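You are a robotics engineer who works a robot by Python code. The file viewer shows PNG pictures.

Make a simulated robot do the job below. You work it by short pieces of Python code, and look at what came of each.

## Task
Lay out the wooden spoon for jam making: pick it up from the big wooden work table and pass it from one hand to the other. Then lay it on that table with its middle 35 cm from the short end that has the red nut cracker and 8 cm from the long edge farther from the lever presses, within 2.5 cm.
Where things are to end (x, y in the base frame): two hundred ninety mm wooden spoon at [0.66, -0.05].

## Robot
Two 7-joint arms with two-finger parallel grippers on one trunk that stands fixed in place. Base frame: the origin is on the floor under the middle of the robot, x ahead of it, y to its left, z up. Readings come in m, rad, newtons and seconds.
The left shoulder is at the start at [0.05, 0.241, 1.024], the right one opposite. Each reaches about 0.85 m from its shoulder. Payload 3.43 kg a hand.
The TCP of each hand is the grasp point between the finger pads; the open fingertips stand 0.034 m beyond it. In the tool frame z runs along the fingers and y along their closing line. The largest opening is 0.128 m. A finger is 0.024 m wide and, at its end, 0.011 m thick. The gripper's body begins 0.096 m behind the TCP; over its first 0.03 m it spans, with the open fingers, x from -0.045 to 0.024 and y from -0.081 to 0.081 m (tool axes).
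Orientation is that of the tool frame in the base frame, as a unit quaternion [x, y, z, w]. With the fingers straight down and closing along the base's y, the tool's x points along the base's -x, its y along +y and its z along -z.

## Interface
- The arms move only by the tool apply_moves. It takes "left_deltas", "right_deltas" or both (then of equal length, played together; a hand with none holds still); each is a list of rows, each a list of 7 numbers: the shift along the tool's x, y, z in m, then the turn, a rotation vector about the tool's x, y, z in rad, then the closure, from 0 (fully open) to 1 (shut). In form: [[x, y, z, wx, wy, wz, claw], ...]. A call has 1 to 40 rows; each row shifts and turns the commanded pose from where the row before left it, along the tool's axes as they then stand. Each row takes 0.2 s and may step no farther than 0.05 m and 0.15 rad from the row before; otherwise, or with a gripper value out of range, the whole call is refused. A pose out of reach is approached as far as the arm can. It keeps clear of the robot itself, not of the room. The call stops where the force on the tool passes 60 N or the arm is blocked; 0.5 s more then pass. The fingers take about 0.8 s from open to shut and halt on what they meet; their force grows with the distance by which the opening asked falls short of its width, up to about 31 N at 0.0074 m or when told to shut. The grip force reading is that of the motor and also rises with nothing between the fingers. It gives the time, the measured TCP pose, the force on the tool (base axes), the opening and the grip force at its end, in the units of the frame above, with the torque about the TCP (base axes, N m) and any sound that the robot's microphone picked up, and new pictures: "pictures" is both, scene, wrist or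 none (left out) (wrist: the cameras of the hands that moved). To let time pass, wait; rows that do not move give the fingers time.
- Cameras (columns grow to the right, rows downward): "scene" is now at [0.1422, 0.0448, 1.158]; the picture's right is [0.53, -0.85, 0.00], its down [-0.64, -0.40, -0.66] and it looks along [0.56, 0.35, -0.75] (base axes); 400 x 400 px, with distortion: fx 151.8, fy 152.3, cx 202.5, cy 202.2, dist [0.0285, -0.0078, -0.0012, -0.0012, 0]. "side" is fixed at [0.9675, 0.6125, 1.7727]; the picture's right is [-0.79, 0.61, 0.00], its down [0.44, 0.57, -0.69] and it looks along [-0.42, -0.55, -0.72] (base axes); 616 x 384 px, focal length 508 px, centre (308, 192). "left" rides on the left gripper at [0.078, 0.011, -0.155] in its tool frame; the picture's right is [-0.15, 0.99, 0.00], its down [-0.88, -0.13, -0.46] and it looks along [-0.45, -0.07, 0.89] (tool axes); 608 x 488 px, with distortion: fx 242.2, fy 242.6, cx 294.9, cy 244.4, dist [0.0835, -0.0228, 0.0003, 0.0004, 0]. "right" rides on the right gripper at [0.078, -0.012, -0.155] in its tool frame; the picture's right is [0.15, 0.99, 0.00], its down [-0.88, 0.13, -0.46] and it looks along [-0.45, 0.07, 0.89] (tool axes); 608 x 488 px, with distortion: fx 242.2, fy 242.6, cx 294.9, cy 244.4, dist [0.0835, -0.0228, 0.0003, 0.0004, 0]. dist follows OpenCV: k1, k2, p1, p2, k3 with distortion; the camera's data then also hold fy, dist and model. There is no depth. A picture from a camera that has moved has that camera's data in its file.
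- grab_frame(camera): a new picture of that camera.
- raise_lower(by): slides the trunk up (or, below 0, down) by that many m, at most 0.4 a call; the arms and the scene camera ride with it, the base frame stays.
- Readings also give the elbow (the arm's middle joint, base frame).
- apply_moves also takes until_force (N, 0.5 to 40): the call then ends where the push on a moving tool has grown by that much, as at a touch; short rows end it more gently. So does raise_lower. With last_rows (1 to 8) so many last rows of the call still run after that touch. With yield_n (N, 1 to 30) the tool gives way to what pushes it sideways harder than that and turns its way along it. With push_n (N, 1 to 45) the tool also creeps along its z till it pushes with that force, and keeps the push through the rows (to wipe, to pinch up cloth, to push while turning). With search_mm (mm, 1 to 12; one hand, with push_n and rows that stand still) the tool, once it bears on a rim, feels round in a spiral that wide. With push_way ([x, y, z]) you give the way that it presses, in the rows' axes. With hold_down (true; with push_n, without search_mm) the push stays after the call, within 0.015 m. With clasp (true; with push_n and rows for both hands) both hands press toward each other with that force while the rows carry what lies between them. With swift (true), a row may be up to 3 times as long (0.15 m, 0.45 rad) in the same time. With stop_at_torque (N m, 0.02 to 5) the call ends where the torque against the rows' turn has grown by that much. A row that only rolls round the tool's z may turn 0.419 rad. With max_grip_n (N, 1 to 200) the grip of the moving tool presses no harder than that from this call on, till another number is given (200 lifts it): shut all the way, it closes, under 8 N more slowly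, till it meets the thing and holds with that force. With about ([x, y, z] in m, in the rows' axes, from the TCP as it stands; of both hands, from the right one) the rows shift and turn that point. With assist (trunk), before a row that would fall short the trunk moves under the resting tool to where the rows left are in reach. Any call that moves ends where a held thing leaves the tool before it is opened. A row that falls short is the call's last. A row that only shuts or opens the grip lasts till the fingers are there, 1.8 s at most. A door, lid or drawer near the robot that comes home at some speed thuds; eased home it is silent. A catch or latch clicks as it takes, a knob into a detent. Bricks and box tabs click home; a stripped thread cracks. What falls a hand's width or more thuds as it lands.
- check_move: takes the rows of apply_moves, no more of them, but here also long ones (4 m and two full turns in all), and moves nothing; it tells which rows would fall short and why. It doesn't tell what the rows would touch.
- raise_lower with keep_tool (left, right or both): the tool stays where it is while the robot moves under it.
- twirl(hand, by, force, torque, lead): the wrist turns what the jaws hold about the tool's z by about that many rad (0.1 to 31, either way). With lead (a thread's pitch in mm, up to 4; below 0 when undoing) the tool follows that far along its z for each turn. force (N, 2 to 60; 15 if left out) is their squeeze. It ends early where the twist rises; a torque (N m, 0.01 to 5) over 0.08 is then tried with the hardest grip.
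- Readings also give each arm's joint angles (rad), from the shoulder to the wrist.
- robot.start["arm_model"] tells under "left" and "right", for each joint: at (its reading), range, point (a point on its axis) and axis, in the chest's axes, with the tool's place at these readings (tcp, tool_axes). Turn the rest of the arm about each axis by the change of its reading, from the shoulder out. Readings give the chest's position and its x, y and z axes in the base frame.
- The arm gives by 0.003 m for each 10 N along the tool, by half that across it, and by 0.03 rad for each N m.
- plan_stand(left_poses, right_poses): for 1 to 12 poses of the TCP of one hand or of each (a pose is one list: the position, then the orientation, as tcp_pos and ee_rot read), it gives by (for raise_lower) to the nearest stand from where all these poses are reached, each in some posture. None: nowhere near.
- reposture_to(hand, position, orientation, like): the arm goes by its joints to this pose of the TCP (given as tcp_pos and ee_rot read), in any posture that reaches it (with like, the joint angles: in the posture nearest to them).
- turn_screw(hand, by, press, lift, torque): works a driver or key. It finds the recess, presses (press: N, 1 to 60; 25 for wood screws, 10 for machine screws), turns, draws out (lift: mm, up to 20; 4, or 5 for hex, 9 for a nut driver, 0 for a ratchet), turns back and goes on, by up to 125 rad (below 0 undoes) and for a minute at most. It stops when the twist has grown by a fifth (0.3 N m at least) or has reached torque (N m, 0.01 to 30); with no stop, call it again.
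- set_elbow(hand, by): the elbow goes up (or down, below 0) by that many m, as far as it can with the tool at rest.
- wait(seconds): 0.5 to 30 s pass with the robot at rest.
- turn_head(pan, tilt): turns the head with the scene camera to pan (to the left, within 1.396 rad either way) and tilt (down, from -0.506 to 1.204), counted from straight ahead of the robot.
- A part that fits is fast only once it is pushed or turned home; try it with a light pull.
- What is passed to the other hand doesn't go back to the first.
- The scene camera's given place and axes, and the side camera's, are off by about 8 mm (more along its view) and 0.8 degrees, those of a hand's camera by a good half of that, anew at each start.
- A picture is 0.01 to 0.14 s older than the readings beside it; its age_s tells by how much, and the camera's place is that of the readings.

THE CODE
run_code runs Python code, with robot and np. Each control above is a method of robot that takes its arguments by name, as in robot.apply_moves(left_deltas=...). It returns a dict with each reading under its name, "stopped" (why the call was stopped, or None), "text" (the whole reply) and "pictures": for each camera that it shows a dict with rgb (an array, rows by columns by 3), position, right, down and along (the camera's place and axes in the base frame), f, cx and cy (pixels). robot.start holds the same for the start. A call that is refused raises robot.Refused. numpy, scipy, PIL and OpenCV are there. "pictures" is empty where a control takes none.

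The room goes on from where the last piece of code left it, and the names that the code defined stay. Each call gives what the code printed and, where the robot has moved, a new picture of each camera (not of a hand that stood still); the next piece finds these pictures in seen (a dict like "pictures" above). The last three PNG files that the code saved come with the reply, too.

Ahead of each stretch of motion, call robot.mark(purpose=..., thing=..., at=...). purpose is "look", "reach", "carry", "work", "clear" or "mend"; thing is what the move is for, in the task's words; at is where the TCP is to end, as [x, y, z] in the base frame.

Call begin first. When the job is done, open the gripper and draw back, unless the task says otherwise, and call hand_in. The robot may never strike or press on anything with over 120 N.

Request:
begin()

```text
The code runs in /workdir/runs/start0.
clock: 0.0
left_tcp_pos: [0.3597, 0.1004, 1.1566]
left_ee_rot: [-0.001, 1.0, -0.001, 0.0]
left_contact_force: [0.0, 0.3, 0.3]
left_wrist_torque: [-0.02, 0.0, 0.01]
left_grip_width: 0.1282
left_finger_force: 0.0
left_joint angles: [2.461, 0.374, -1.595, 1.34, 2.363, -2.011, 1.145]
left_elbow: [0.2389, 0.3336, 1.2534]
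right_tcp_pos: [0.3284, -0.1778, 1.1394]
right_ee_rot: [0.0, 1.0, 0.0, 0.0]
right_contact_force: [0.9, -0.6, -0.2]
right_wrist_torque: [0.01, 0.02, -0.02]
right_grip_width: 0.1283
right_finger_force: 0.0
right_joint angles: [2.525, 0.648, -1.642, 1.607, -0.742, 2.011, -2.016]
right_elbow: [0.1998, -0.4143, 1.2326]
trunk travel left (down, up): [-0.195, 0.206]
chest position: [0.0009, -0.0002, 1.0225]
chest axes: [[1.0, 0.0, 0.0], [0.0, 1.0, 0.0], [0.0, 0.0, 1.0]]
head pan, tilt: [0.555, 0.852]
at 0 s; pictures: scene, right, left, side
```

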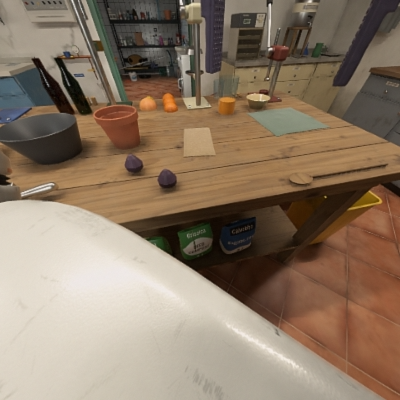

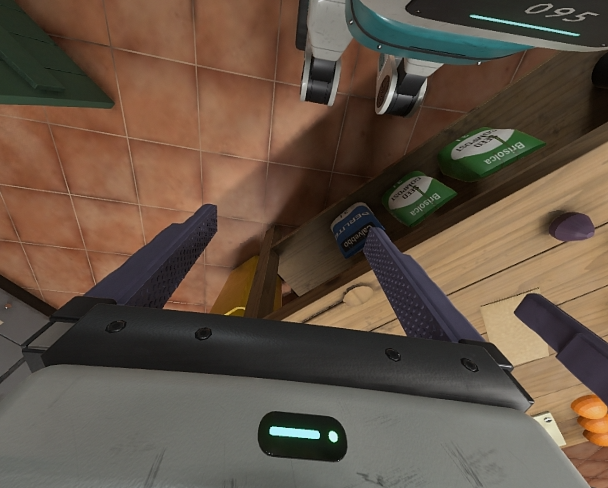

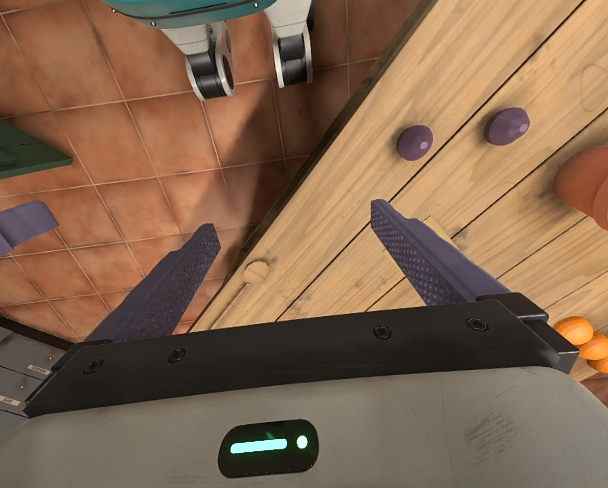

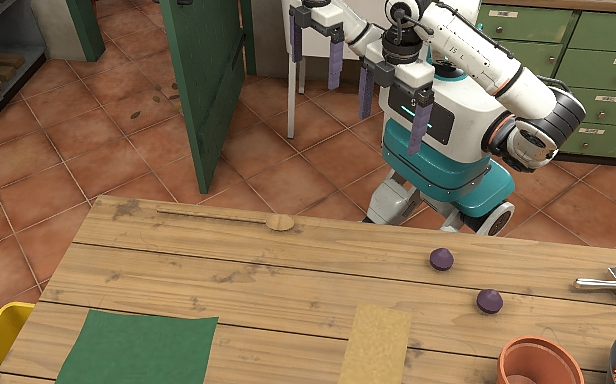

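```python
from PIL import Image
import cv2
S=robot.start
print(S.keys())
for k,p in S['pictures'].items():
    print(k,{a:(b if a!='rgb' else b.shape) for a,b in p.items()})
print(S['arm_model'])
def save(p,name,box=None,s=3):
    im=Image.fromarray(np.asarray(p['rgb']).astype(np.uint8))
    if box: im=im.crop(box)
    im=im.resize((int(im.width*s),int(im.height*s)),Image.LANCZOS); im.save(name)
save(S['pictures']['scene'],'a.png',None,3)
save(S['pictures']['side'],'b.png',None,2.5)
```

```text
dict_keys(['stopped', 'text', 'clock', 'left_tcp_pos', 'left_ee_rot', 'left_contact_force', 'left_wrist_torque', 'left_grip_width', 'left_finger_force', 'left_joint angles', 'left_elbow', 'right_tcp_pos', 'right_ee_rot', 'right_contact_force', 'right_wrist_torque', 'right_grip_width', 'right_finger_force', 'right_joint angles', 'right_elbow', 'trunk travel left (down, up)', 'chest position', 'chest axes', 'head pan, tilt', 'pictures', 'arm_model'])
scene {'position': array([0.1422, 0.0448, 1.158 ]), 'right': array([ 0.5273, -0.8497,  0.    ]), 'down': array([-0.6397, -0.3969, -0.6582]), 'along': array([ 0.5593,  0.3471, -0.7528]), 'f': 151.8, 'cx': 202.5, 'cy': 202.2, 'fy': 152.3, 'dist': array([ 0.0285, -0.0078, -0.0012, -0.0012,  0.    ]), 'model': 'radial', 'age_s': 0.026, 'rgb': (400, 400, 3)}
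right {'position': array([ 0.2467, -0.1887,  1.2952]), 'right': array([-1.465e-01,  9.892e-01, -6.000e-04]), 'down': array([0.8805, 0.1307, 0.4557]), 'along': array([ 0.4508,  0.0662, -0.8901]), 'f': 242.2, 'cx': 294.9, 'cy': 244.4, 'fy': 242.6, 'dist': array([ 0.0835, -0.0228,  0.0003,  0.0004,  0.    ]), 'model': 'radial', 'age_s': 0.035, 'rgb': (488, 608, 3)}
left {'position': array([0.2826, 0.1119, 1.3136]), 'right': array([ 0.1449,  0.9895, -0.0011]), 'down': array([ 0.8804, -0.1284,  0.4563]), 'along': array([ 0.4514, -0.0671, -0.8898]), 'f': 242.2, 'cx': 294.9, 'cy': 244.4, 'fy': 242.6, 'dist': array([ 0.0835, -0.0228,  0.0003,  0.0004,  0.    ]), 'model': 'radial', 'age_s': 0.024, 'rgb': (488, 608, 3)}
side {'position': array([0.9675, 0.6125, 1.7727]), 'right': array([-0.7934,  0.6087,  0.    ]), 'down': array([ 0.4394,  0.5727, -0.692 ]), 'along': array([-0.4212, -0.549 , -0.7219]), 'f': 507.8, 'cx': 308.0, 'cy': 192.0, 'age_s': 0.044, 'rgb': (384, 616, 3)}
{'left': {'at': [2.46161, 0.37298, -1.59523, 1.34006, 2.36265, -2.0101, 1.14459], 'range': [[-1.15192, 2.96706], [-0.40143, 2.56563], [-2.56563, 2.56563], [0.03491, 2.51327], [-2.86234, 2.86234], [-2.00713, 2.00713], [-3.00197, 3.00197]], 'point': [[0.05, 0.1768, 0.0], [0.05, 0.2412, 0.0], [0.1045, 0.275, 0.0673], [0.2365, 0.3355, 0.2298], [0.2828, 0.2678, 0.2837], [0.3593, 0.0999, 0.3706], [0.3593, 0.0998, 0.3156]], 'axis': [[0.0, -1.0, 0.0], [-0.7776, 0.0, 0.6287], [-0.5855, -0.3643, -0.7242], [0.7718, 0.0227, -0.6355], [-0.3753, 0.823, -0.4263], [-0.9099, -0.4148, 0.0001], [-0.0004, 0.0011, 1.0]], 'slides': [False, False, False, False, False, False, False], 'tcp': [0.3594, 0.0996, 0.1346], 'tool_axes': [[-1.0, -0.0016, -0.0004], [-0.0016, 1.0, -0.0011], [0.0004, -0.0011, -1.0]]}, 'right': {'at': [2.52567,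 0.64664, -1.6427, 1.60692, -0.74176, 2.00992, -2.01498], 'range': [[-1.15192, 2.96706], [-0.40143, 2.56563], [-2.56563, 2.56563], [0.03491, 2.51327], [-2.86234, 2.86234], [-2.00713, 2.00713], [-3.00197, 3.00197]], 'point': [[0.05, -0.1767, 0.0], [0.05, -0.2411, 0.0], [0.0929, -0.2972, 0.0606], [0.201, -0.412, 0.2109], [0.2479, -0.345, 0.2651], [0.3272, -0.1783, 0.3519], [0.3272, -0.1783, 0.2969]], 'axis': [[0.0, -1.0, 0.0], [0.8163, 0.0, -0.5777], [0.461, -0.6026, 0.6514], [-0.7892, 0.0573, 0.6115], [0.3889, 0.8173, 0.4253], [-0.903, 0.4297, 0.0], [0.0, 0.0001, -1.0]], 'slides': [False, False, False, False, False, False, False], 'tcp': [0.3272, -0.1783, 0.1159], 'tool_axes': [[-1.0, -0.0001, 0.0], [-0.0001, 1.0, 0.0001], [0.0, 0.0001, -1.0]]}}
at 0 s; pictures: a.png, b.png
```

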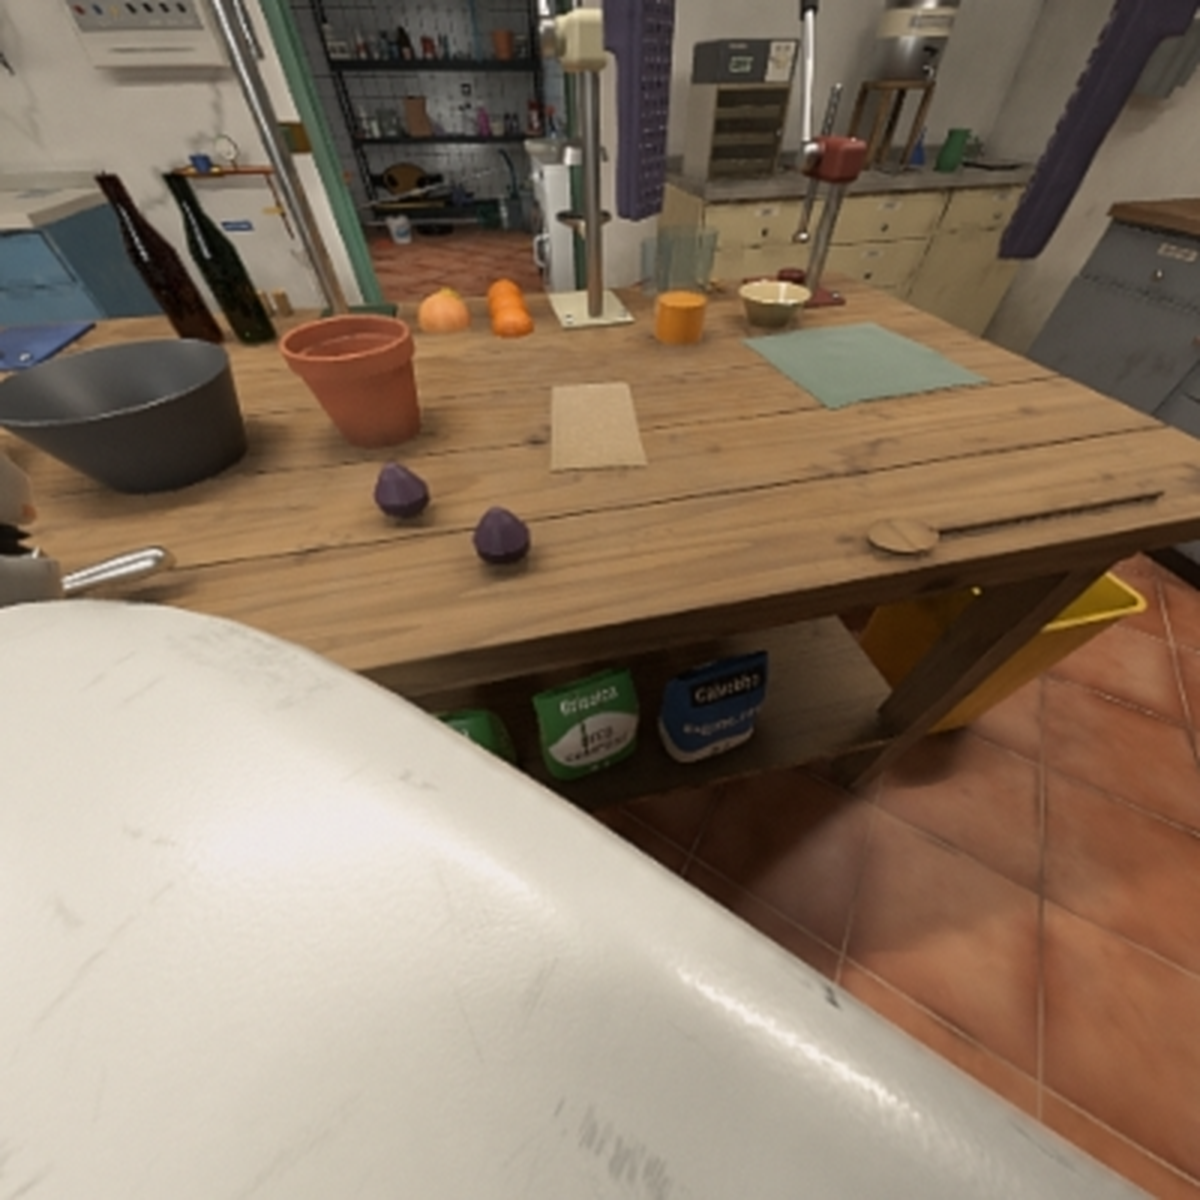

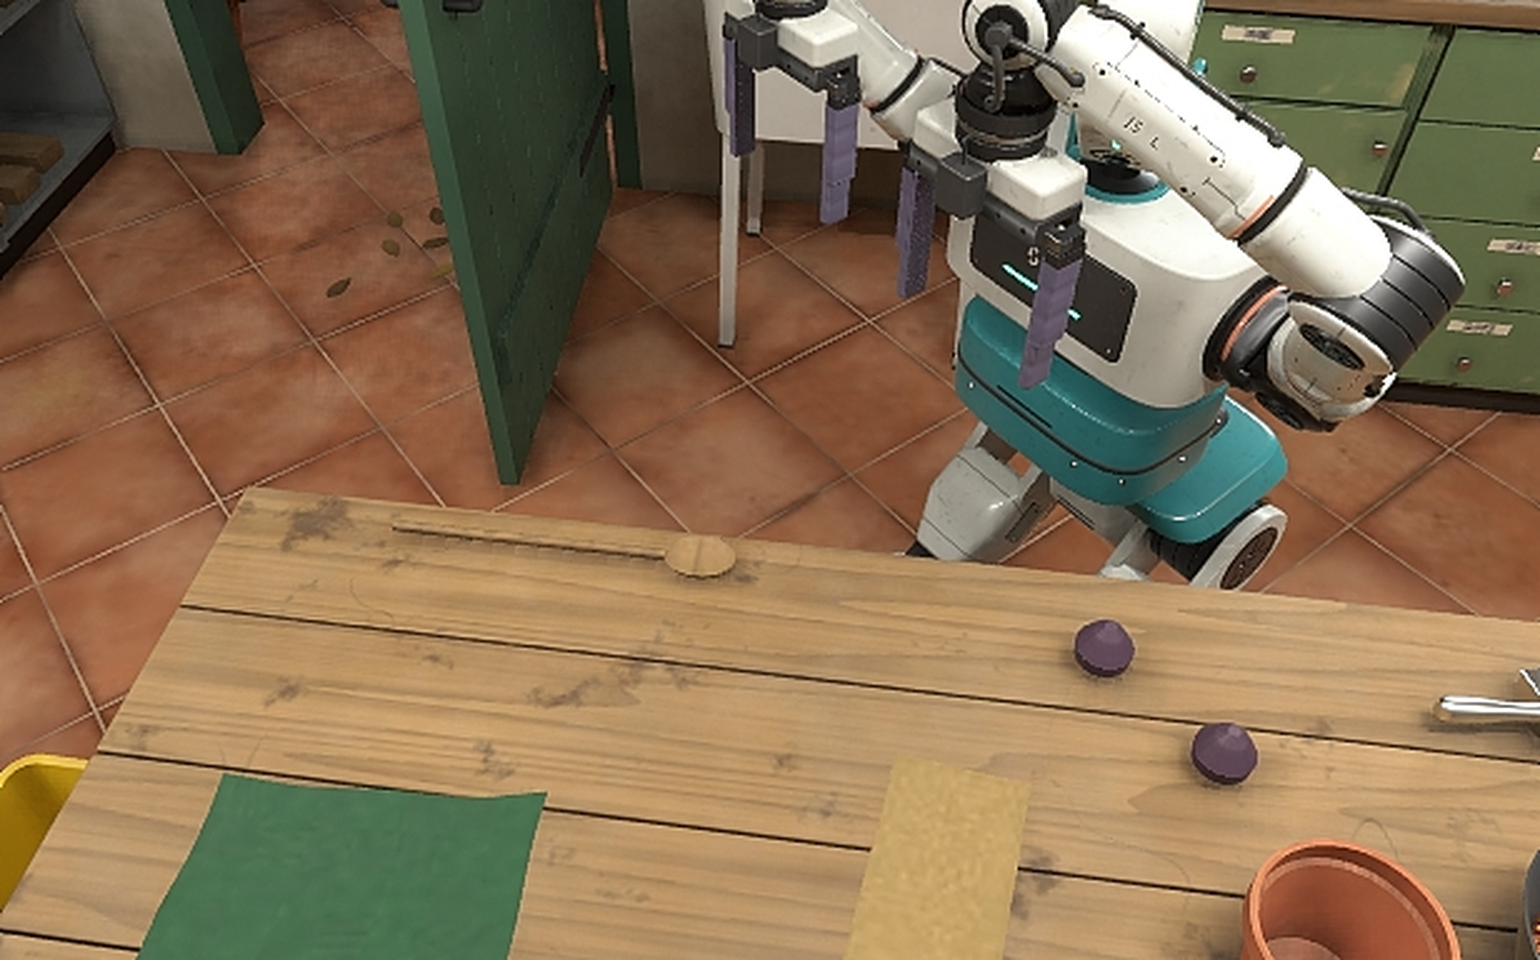

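```python
def ray(p,u,v):
    fx=p['f'];fy=p.get('fy',fx)
    K=np.array([[fx,0,p['cx']],[0,fy,p['cy']],[0,0,1.]])
    d=np.array(p.get('dist',np.zeros(5)),float)
    xy=cv2.undistortPointsIter(np.array([[[u,v]]],float),K,d,None,None,(3,100,1e-9))[0,0]
    r=xy[0]*np.array(p['right'])+xy[1]*np.array(p['down'])+np.array(p['along'])
    return np.array(p['position'],float), r/np.linalg.norm(r)
def onz(p,u,v,z):
    o,r=ray(p,u,v); return o+r*(z-o[2])/r[2]
def proj(p,X):
    X=np.atleast_2d(X)-np.array(p['position'])
    R=np.array([p['right'],p['down'],p['along']],float)
    c=X@R.T
    fx=p['f'];fy=p.get('fy',fx)
    K=np.array([[fx,0,p['cx']],[0,fy,p['cy']],[0,0,1.]])
    d=np.array(p.get('dist',np.zeros(5)),float)
    return cv2.projectPoints(c.reshape(-1,1,3),np.zeros(3),np.zeros(3),K,d)[0].reshape(-1,2)
def tri(obs):
    A=np.zeros((3,3));b=np.zeros(3)
    rs=[ray(*o) for o in obs]
    for o,r in rs:
        M=np.eye(3)-np.outer(r,r);A+=M;b+=M@o
    X=np.linalg.solve(A,b)
    return X,[round(float(np.linalg.norm(np.cross(X-o,r))),4) for o,r in rs]
P=S['pictures']
save(P['side'],'a.png',(80,170,320,270),6)
save(P['scene'],'b.png',(270,140,400,210),10)
save(P['left'],'c.png',(150,90,560,340),3.5)
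```

```text
at 0 s; pictures: a.png, b.png, c.png
```

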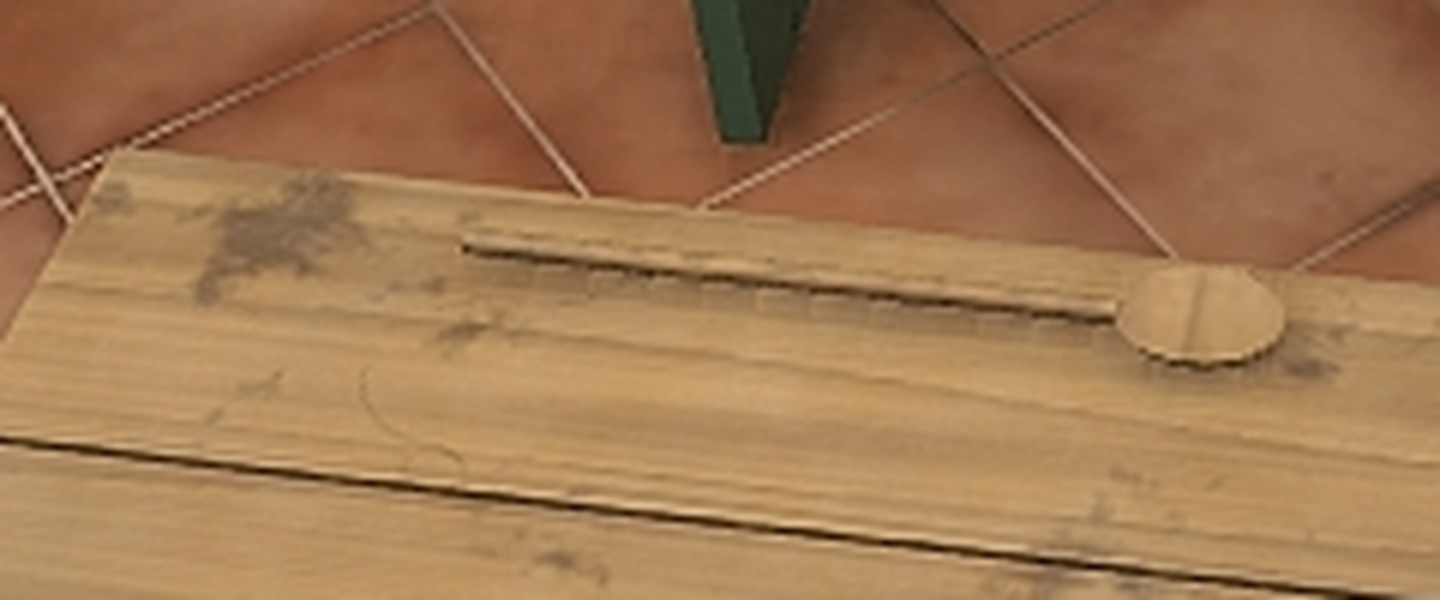

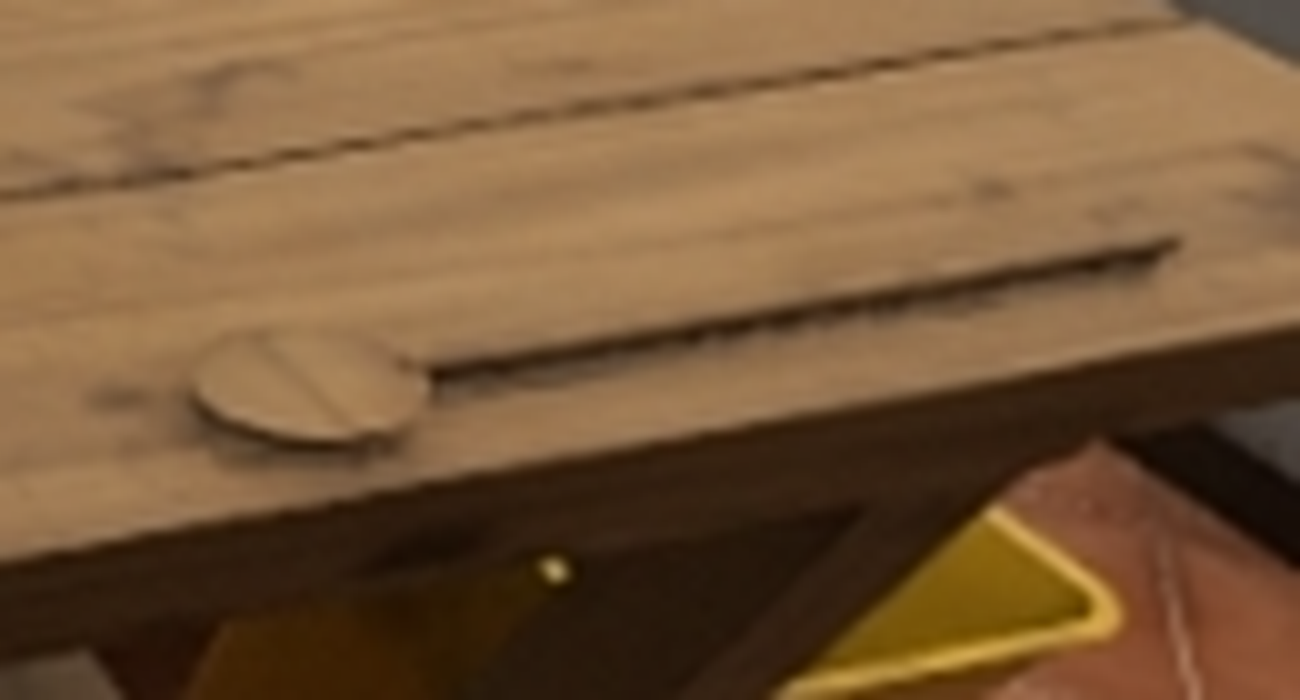

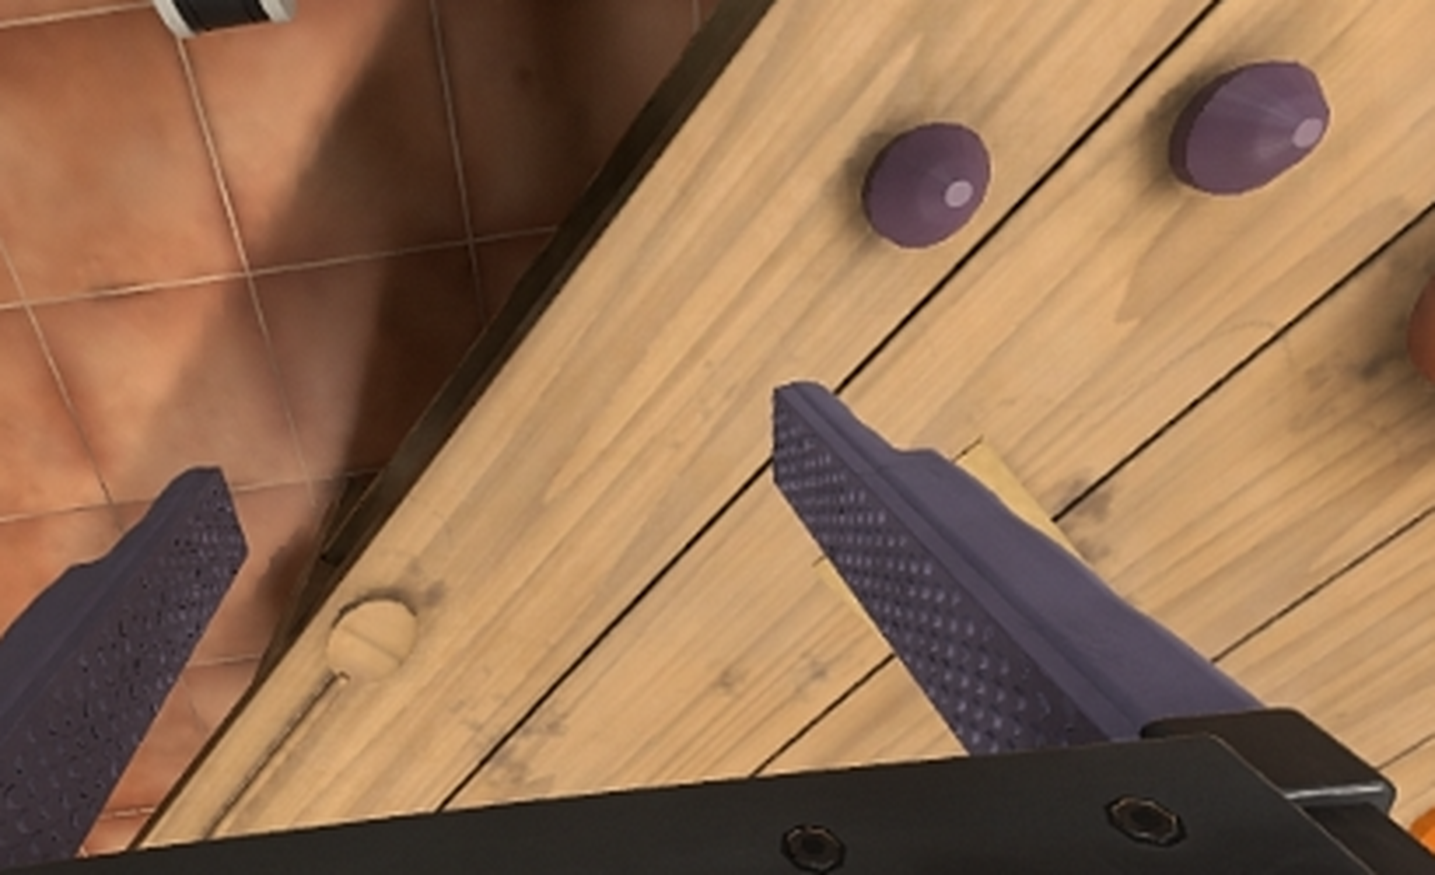

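```python
save(P['right'],'a.png',(280,180,608,380),4.5)
def c(box,s,u,v): return (box[0]+u/s-0.5, box[1]+v/s-0.5)
sd=lambda u,v:(P['side'],)+c((80,170),6,u,v)
sc=lambda u,v:(P['scene'],)+c((270,140),10,u,v)
lf=lambda u,v:(P['left'],)+c((150,90),3.5,u,v)
print('bowl',tri([sd(1198,313),sc(310,385),lf(372,640),(P['right'],358,295)]))
print('bowl s-l',tri([sd(1198,313),lf(372,640)]))
print('bowl sc-l',tri([sc(310,385),lf(372,640)]))
print('bowl r-l',tri([(P['right'],358,295),lf(372,640)]))
print('bowl sd-sc',tri([sd(1198,313),sc(310,385)]))
print('handle end',tri([sd(463,240),sc(1180,235)]))
print('fig1',tri([(P['side'],1108/2.5-.5,626/2.5-.5),(P['scene'],497/3-.5,509/3-.5),lf(958,193)]))
print('fig2',tri([(P['side'],1231/2.5-.5,730/2.5-.5),(P['scene'],392/3-.5,464/3-.5),lf(1307,132)]))
```

```text
bowl (array([ 0.55601474, -0.01386882,  0.88805239]), [0.0119, 0.0029, 0.0045, 0.0058])
bowl s-l (array([ 0.55837044, -0.01909924,  0.88491435]), [0.0078, 0.0078])
bowl sc-l (array([ 0.54844884, -0.00958979,  0.89318958]), [0.0004, 0.0004])
bowl r-l (array([ 0.55111215, -0.01052817,  0.88830652]), [0.0003, 0.0003])
bowl sd-sc (array([ 0.5614106 , -0.01706291,  0.88918298]), [0.0067, 0.0067])
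handle end (array([ 0.76736111, -0.22226603,  0.88892766]), [0.0054, 0.0054])
fig1 (array([0.35054782, 0.27988431, 0.93345425]), [0.0087, 0.0005, 0.0087])
fig2 (array([0.3507525 , 0.40448122, 0.93327101]), [0.0075, 0.0019, 0.0094])
at 0 s; pictures: a.png
```

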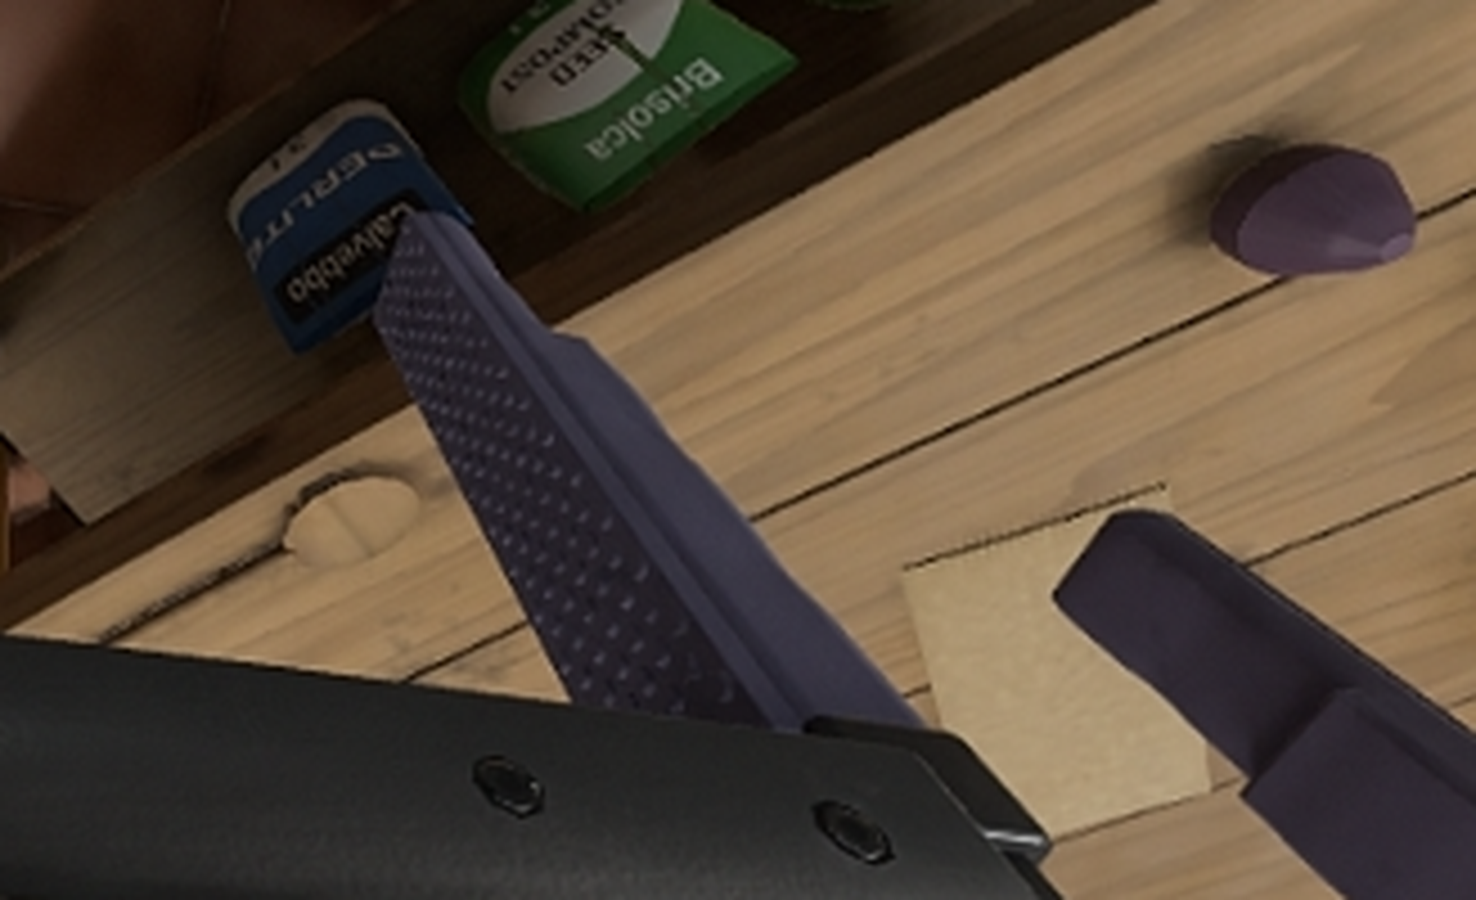

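```python
def rect(p,z,x0=0.25,x1=0.95,y0=-0.4,y1=0.5,s=1000,grid=True):
    xs=np.arange(x1,x0,-1/s); ys=np.arange(y1,y0,-1/s)
    X,Y=np.meshgrid(xs,ys,indexing='ij')
    pts=np.stack([X.ravel(),Y.ravel(),np.full(X.size,z)],1)
    R=np.array([p['right'],p['down'],p['along']],float)
    cc=(pts-np.array(p['position']))@R.T
    x=cc[:,0]/cc[:,2];y=cc[:,1]/cc[:,2];r2=x*x+y*y
    k1,k2,p1,p2,k3=p.get('dist',np.zeros(5))
    f=1+k1*r2+k2*r2*r2
    u=(x*f+2*p1*x*y+p2*(r2+2*x*x))*p['f']+p['cx'];v=(y*f+p1*(r2+2*y*y)+2*p2*x*y)*p.get('fy',p['f'])+p['cy']
    bad=(cc[:,2]<=0)|(r2>3.6);u[bad]=-9;v[bad]=-9
    im=cv2.remap(np.asarray(p['rgb']).astype(np.uint8),u.reshape(X.shape).astype(np.float32),v.reshape(X.shape).astype(np.float32),cv2.INTER_CUBIC)
    if grid:
        for gx in np.arange(np.ceil(x0*10)/10,x1,0.1):
            for gy in np.arange(np.ceil(y0*10)/10,y1,0.1):
                cv2.drawMarker(im,(int(round((y1-gy)*s)),int(round((x1-gx)*s))),(0,255,255),cv2.MARKER_CROSS,8)
    return im
ims=[rect(P[k],0.877) for k in ['side','scene','left','right']]
Image.fromarray(np.vstack([np.hstack(ims[:2]),np.hstack(ims[2:])])).save('a.png')
```

```text
at 0 s; pictures: a.png
```

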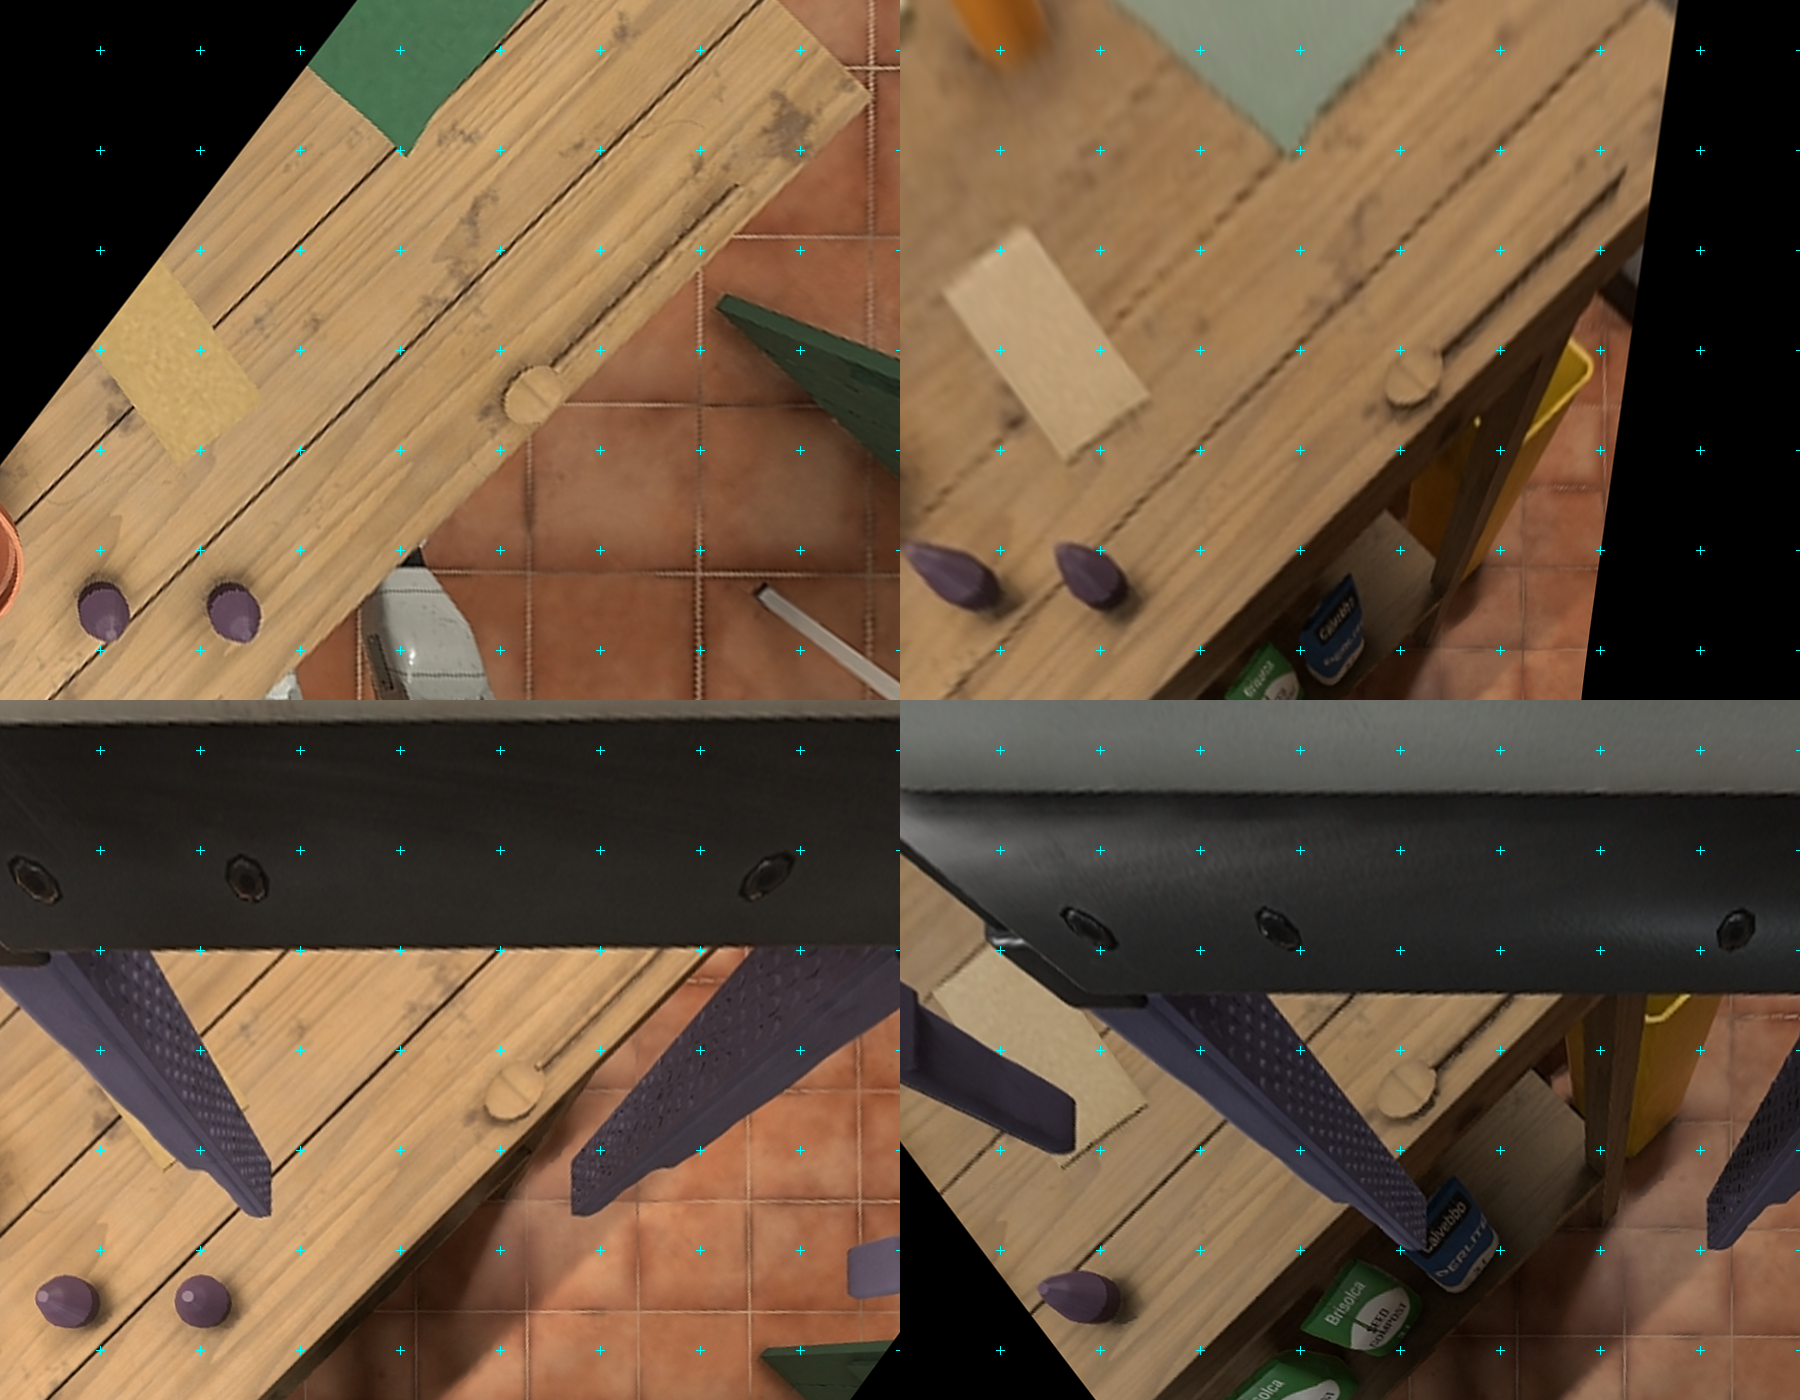

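```python
from scipy.spatial.transform import Rotation as Rot, Slerp
from scipy.optimize import least_squares
def avg(cam,n=6):
    fr=[robot.grab_frame(camera=cam)['pictures'][cam] for _ in range(n)]
    p=dict(fr[-1]); p['rgb']=np.mean([np.asarray(f['rgb'],float) for f in fr],0); return p
P0={k:avg(k,2) for k in ['side','scene','left','right']}
print(P0['left']['position'],P0['right']['position'])
save(P0['side'],'a.png',(270,0,480,170),6)
save(P0['right'],'b.png',(170,180,420,320),6)
save(P0['left'],'c.png',(170,180,420,320),6)
```

```text
[0.2826 0.1119 1.3136] [ 0.2467 -0.1887  1.2952]
at 0 s; pictures: a.png, b.png, c.png
```

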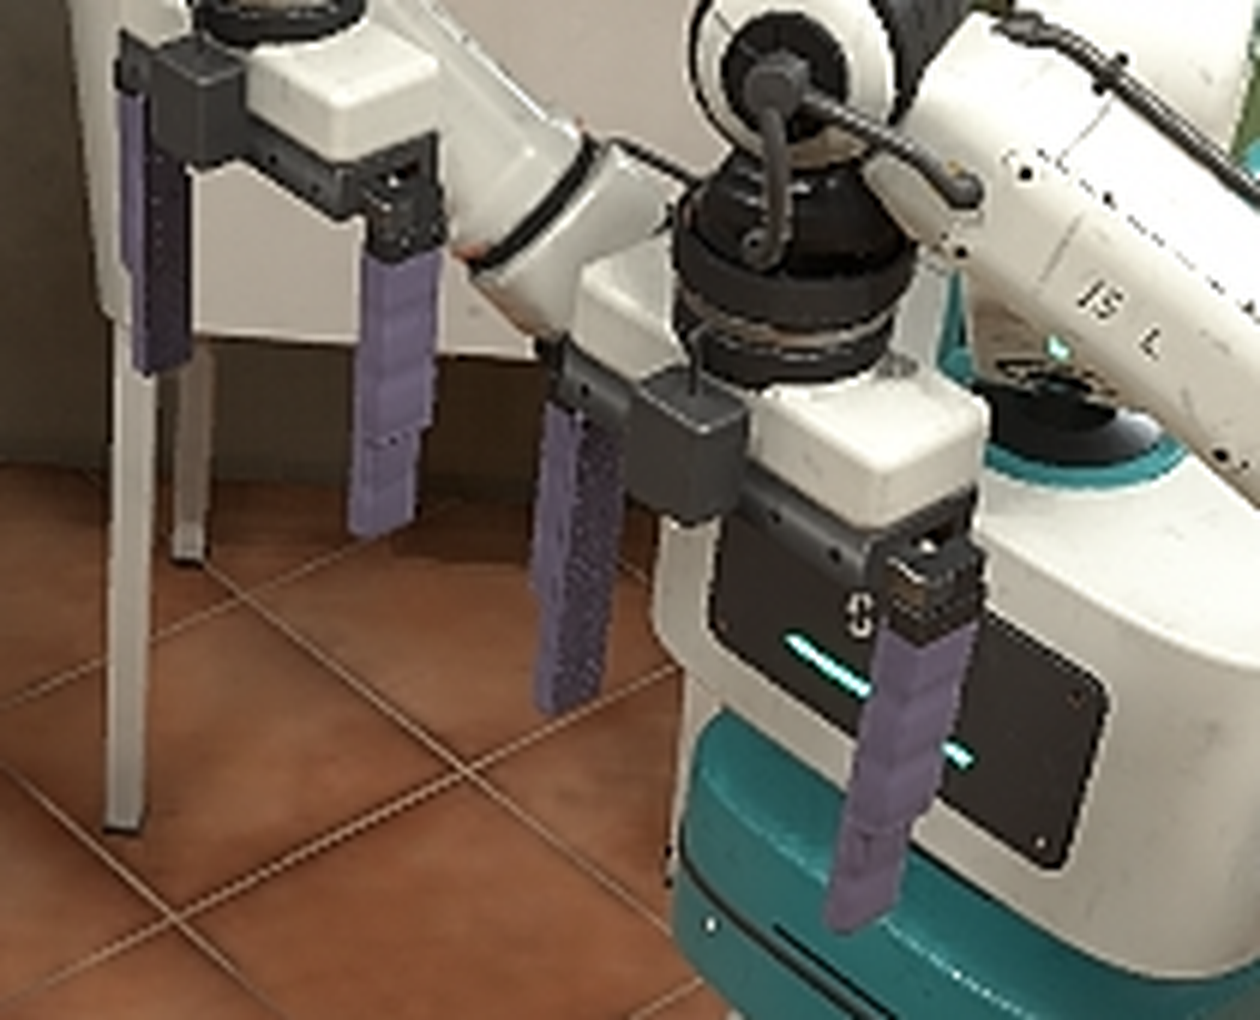

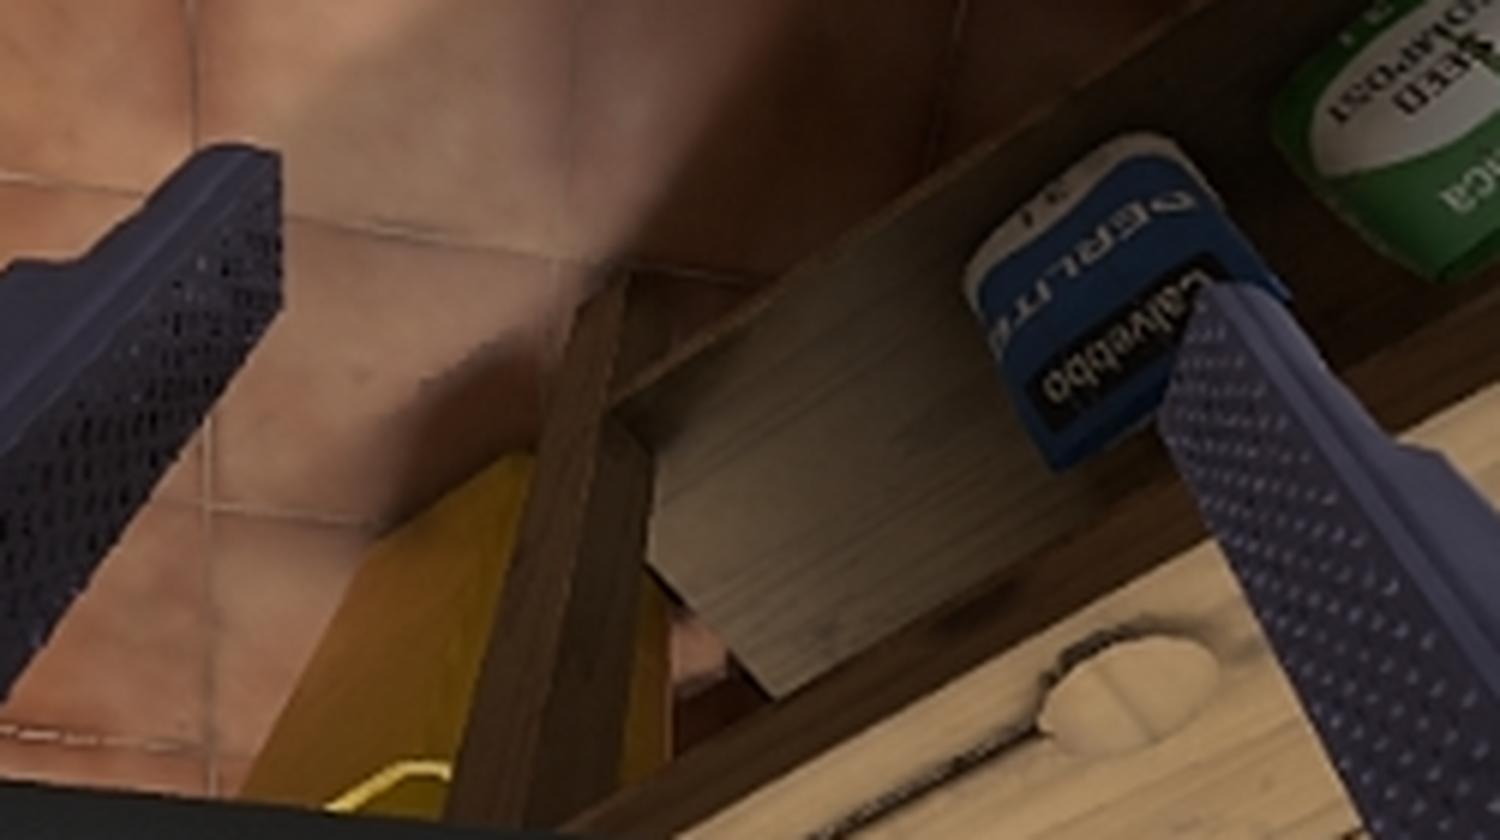

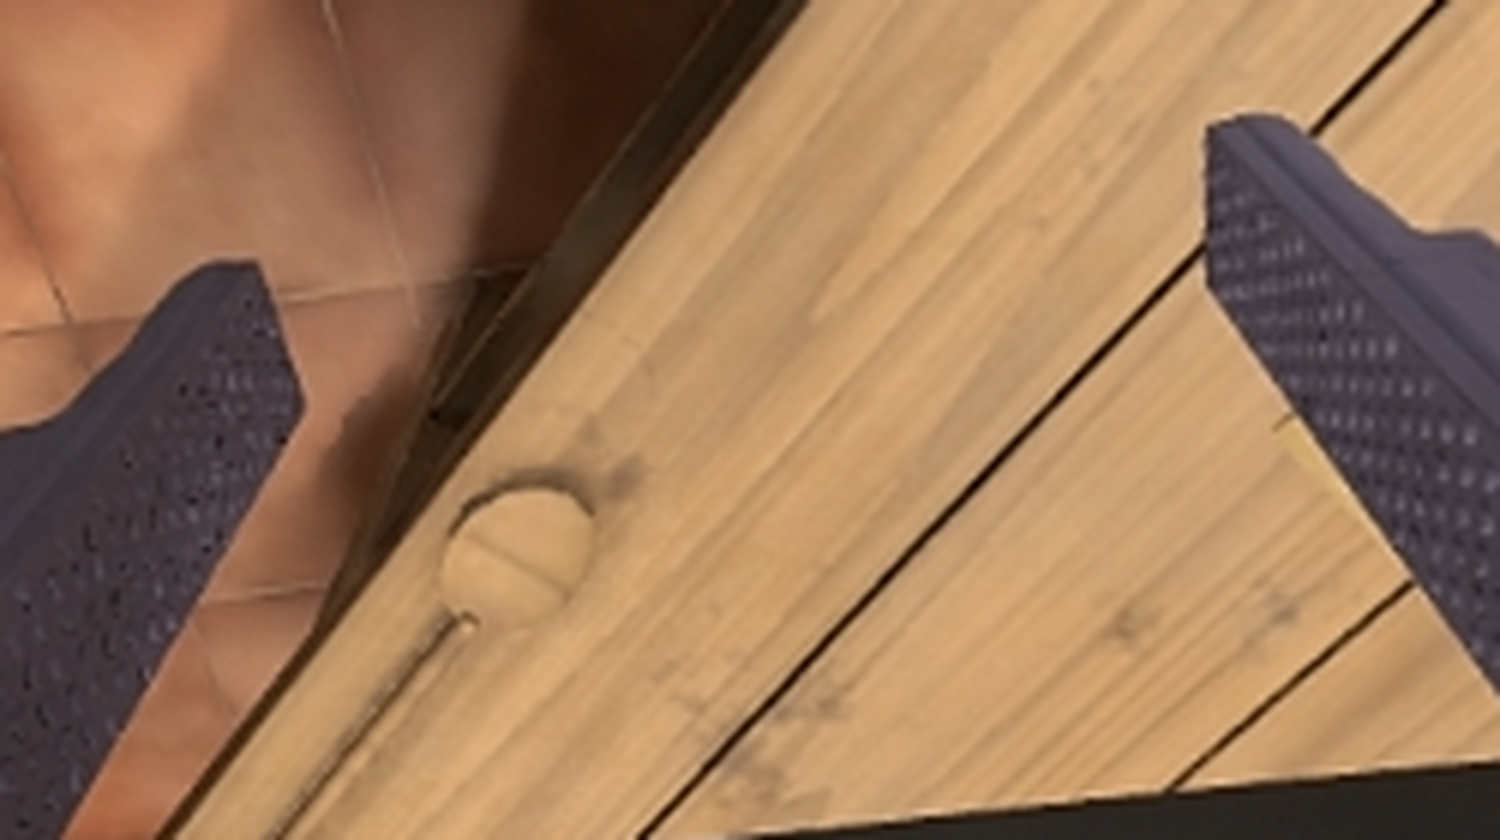

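```python
def pose(r,h): return np.array(r[h+'_tcp_pos'],float),Rot.from_quat(r[h+'_ee_rot'])
def tipw(r,h,x,sy,dy=0):
    p,R=pose(r,h); return p+R.apply([x,sy*(r[h+'_grip_width']/2+dy),0.034])
def corr(p,d):
    R=np.array([p['right'],p['down'],p['along']],float).T
    q=dict(p); q['position']=np.array(p['position'])+R@d[:3]
    R2=R@Rot.from_rotvec(d[3:]).as_matrix(); q['right'],q['down'],q['along']=R2.T; return q
z6=lambda u,v:c((170,180),6,u,v)
s6=lambda u,v:c((270,0),6,u,v)
known=[('right',P['right'],tipw(S,'right',0,-1),z6(282,230),1),('right',P['right'],tipw(S,'right',0,1),z6(1182,356),1),
 ('left',P['left'],tipw(S,'left',0,-1),z6(282,334),1),('left',P['left'],tipw(S,'left',0,1),z6(1205,206),1),
 ('side',P['side'],tipw(S,'left',0,-1),s6(578,707),1),('side',P['side'],tipw(S,'right',0,-1),s6(172,368),1),
 ('side',P['side'],tipw(S,'left',0,1,0.007),s6(868,922),1.5),('side',P['side'],tipw(S,'right',0,1,0.007),s6(390,530),1.5),
 ('right',P['right'],tipw(S,'left',0,-1,0.007),c((280,180),4.5,1083,555),2),
 ('scene',P['scene'],tipw(S,'left',0,1),(648/3-.5,215/3-.5),1),('scene',P['scene'],tipw(S,'left',0.011,-1,0.004),(1022/3-.5,257/3-.5),2.5)]
for k,p,X,uv,sg in known: print(k,proj(p,X)[0].round(1),np.round(uv,1))
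def fr(k,u,v):
    ox,oy={'side':(0,0),'scene':(900,0),'left':(0,700),'right':(900,700)}[k]
    return (k,P[k],proj(P[k],[0.95-(v-oy)/1000,0.5-(u-ox)/1000,0.877])[0])
feats={ # name:(on table, obs)
 'sp1':(1,[fr('side',182,466),fr('scene',1068,462),fr('left',164,1169),fr('right',1063,1167)]),
 'sp2':(1,[fr('side',262,402),fr('scene',1150,400),fr('left',245,1106),fr('right',1147,1106)]),
 'knotA':(1,[fr('side',313,323),fr('scene',1203,321),fr('left',297,1029)]),
 'knotB':(1,[fr('side',488,411),fr('scene',1372,414),fr('left',470,1119)]),
 'knotC':(1,[fr('side',126,423),fr('scene',1014,421),fr('left',108,1127)]),
 'cloth':(1,[fr('side',406,157),fr('scene',1289,160)]),
 'knotD':(1,[fr('side',574,147),fr('scene',1456,150)]),
 'corner':(1,[fr('side',872,96)]),
 'edge2':(1,[fr('side',264,699)]),
 'bowl':(0,[('side',P['side'],sd(1198,313)[1:]),('scene',P['scene'],sc(310,385)[1:]),('left',P['left'],z6(518,562)),('right',P['right'],z6(1125,697))]),
 'hend':(0,[('side',P['side'],sd(463,240)[1:]),('scene',P['scene'],sc(1180,237)[1:])]),
 'fig1':(0,[('side',P['side'],(1108/2.5-.5,626/2.5-.5)),('scene',P['scene'],(497/3-.5,509/3-.5)),('left',P['left'],lf(958,193)[1:]),('right',P['right'],c((280,180),4.5,1396,245))]),
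 'fig2':(0,[('side',P['side'],(1231/2.5-.5,730/2.5-.5)),('scene',P['scene'],(392/3-.5,464/3-.5)),('left',P['left'],lf(1307,132)[1:])]),
}
cams=['side','scene','left','right']
def BA():
    names=list(feats)
    x0=np.concatenate([np.zeros(24),[0.877]]+[onz(feats[n][1][0][1],*feats[n][1][0][2],0.88) for n in names])
    def res(x):
        D={k:x[6*i:6*i+6] for i,k in enumerate(cams)};r=[]
        for k in cams:
            s=1 if k in('side','scene') else .55
            r+=list(D[k]/(s*np.array([.005,.005,.008,.009,.009,.009])))
        for k,p,X,uv,sg in known: r+=list((proj(corr(p,D[k]),X)[0]-uv)/sg)
        for i,n in enumerate(names):
            X=x[25+3*i:28+3*i]
            if feats[n][0]: r.append((X[2]-x[24])/0.0007)
            for k,p,uv in feats[n][1]: r+=list((proj(corr(p,D[k]),X)[0]-uv)/0.7)
        return np.array(r)
    s=least_squares(res,x0,x_scale=0.01); cov=np.linalg.inv(s.jac.T@s.jac)
    D={k:s.x[6*i:6*i+6] for i,k in enumerate(cams)}
    F={n:s.x[25+3*i:28+3*i] for i,n in enumerate(names)}
    print('cost',s.cost,len(s.fun)-len(x0),'ztab',s.x[24],np.sqrt(cov[24,24]))
    for k in D: print(k,D[k].round(4))
    for n in F: print(n,F[n].round(4))
    return D,F,s.x[24]
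D,F,ZT=BA()
e=F['edge2']-F['corner'];e/=np.linalg.norm(e);n=np.array([e[1],-e[0],0]);print(e,F['corner']+.35*e+.08*n, np.linalg.norm(F['hend']-F['bowl']))
```

```text
right [217.  218.4] [216.5 217.8]
right [367.1 238.9] [366.5 238.8]
left [221.1 233.5] [216.5 235.2]
left [371.9 212.5] [370.3 213.8]
side [372.  120.2] [365.8 117.3]
side [302.6  63.6] [298.2  60.8]
side [420.2 155.4] [414.2 153.2]
side [338.7  89.7] [334.5  87.8]
right [527.7 302.4] [520.2 302.8]
scene [212.9  68.7] [215.5  71.2]
scene [337.3  84.3] [340.2  85.2]
cost 19.5626449146103 63 ztab 0.8794951906107336 0.001984493818250295
side [ 0.0024  0.0035 -0.0031 -0.0029  0.0104 -0.0087]
scene [-0.0029  0.0029 -0.0056  0.0016 -0.0065 -0.0042]
left [ 0.0028 -0.0021  0.0031 -0.0046 -0.0023  0.0001]
right [ 0.0011 -0.     -0.0019 -0.002  -0.0009 -0.003 ]
sp1 [0.4795 0.3343 0.88  ]
sp2 [0.5424 0.2539 0.8794]
knotA [0.6205 0.2031 0.8793]
knotB [0.5317 0.0312 0.8791]
knotC [0.521  0.3894 0.8796]
cloth [0.7865 0.1135 0.8795]
knotD [ 0.7967 -0.0521  0.8794]
corner [ 0.8476 -0.3443  0.8795]
edge2 [0.2437 0.2513 0.8795]
bowl [ 0.5545 -0.0093  0.8872]
hend [ 0.7596 -0.212   0.8871]
fig1 [0.3461 0.2875 0.9311]
fig2 [0.3465 0.4136 0.9303]
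[-0.7119621   0.70221789  0.        ] [ 0.65458831 -0.04157954  0.87949519] 0.2884224453057759
at 0 s; pictures: none, as the robot has not moved
```

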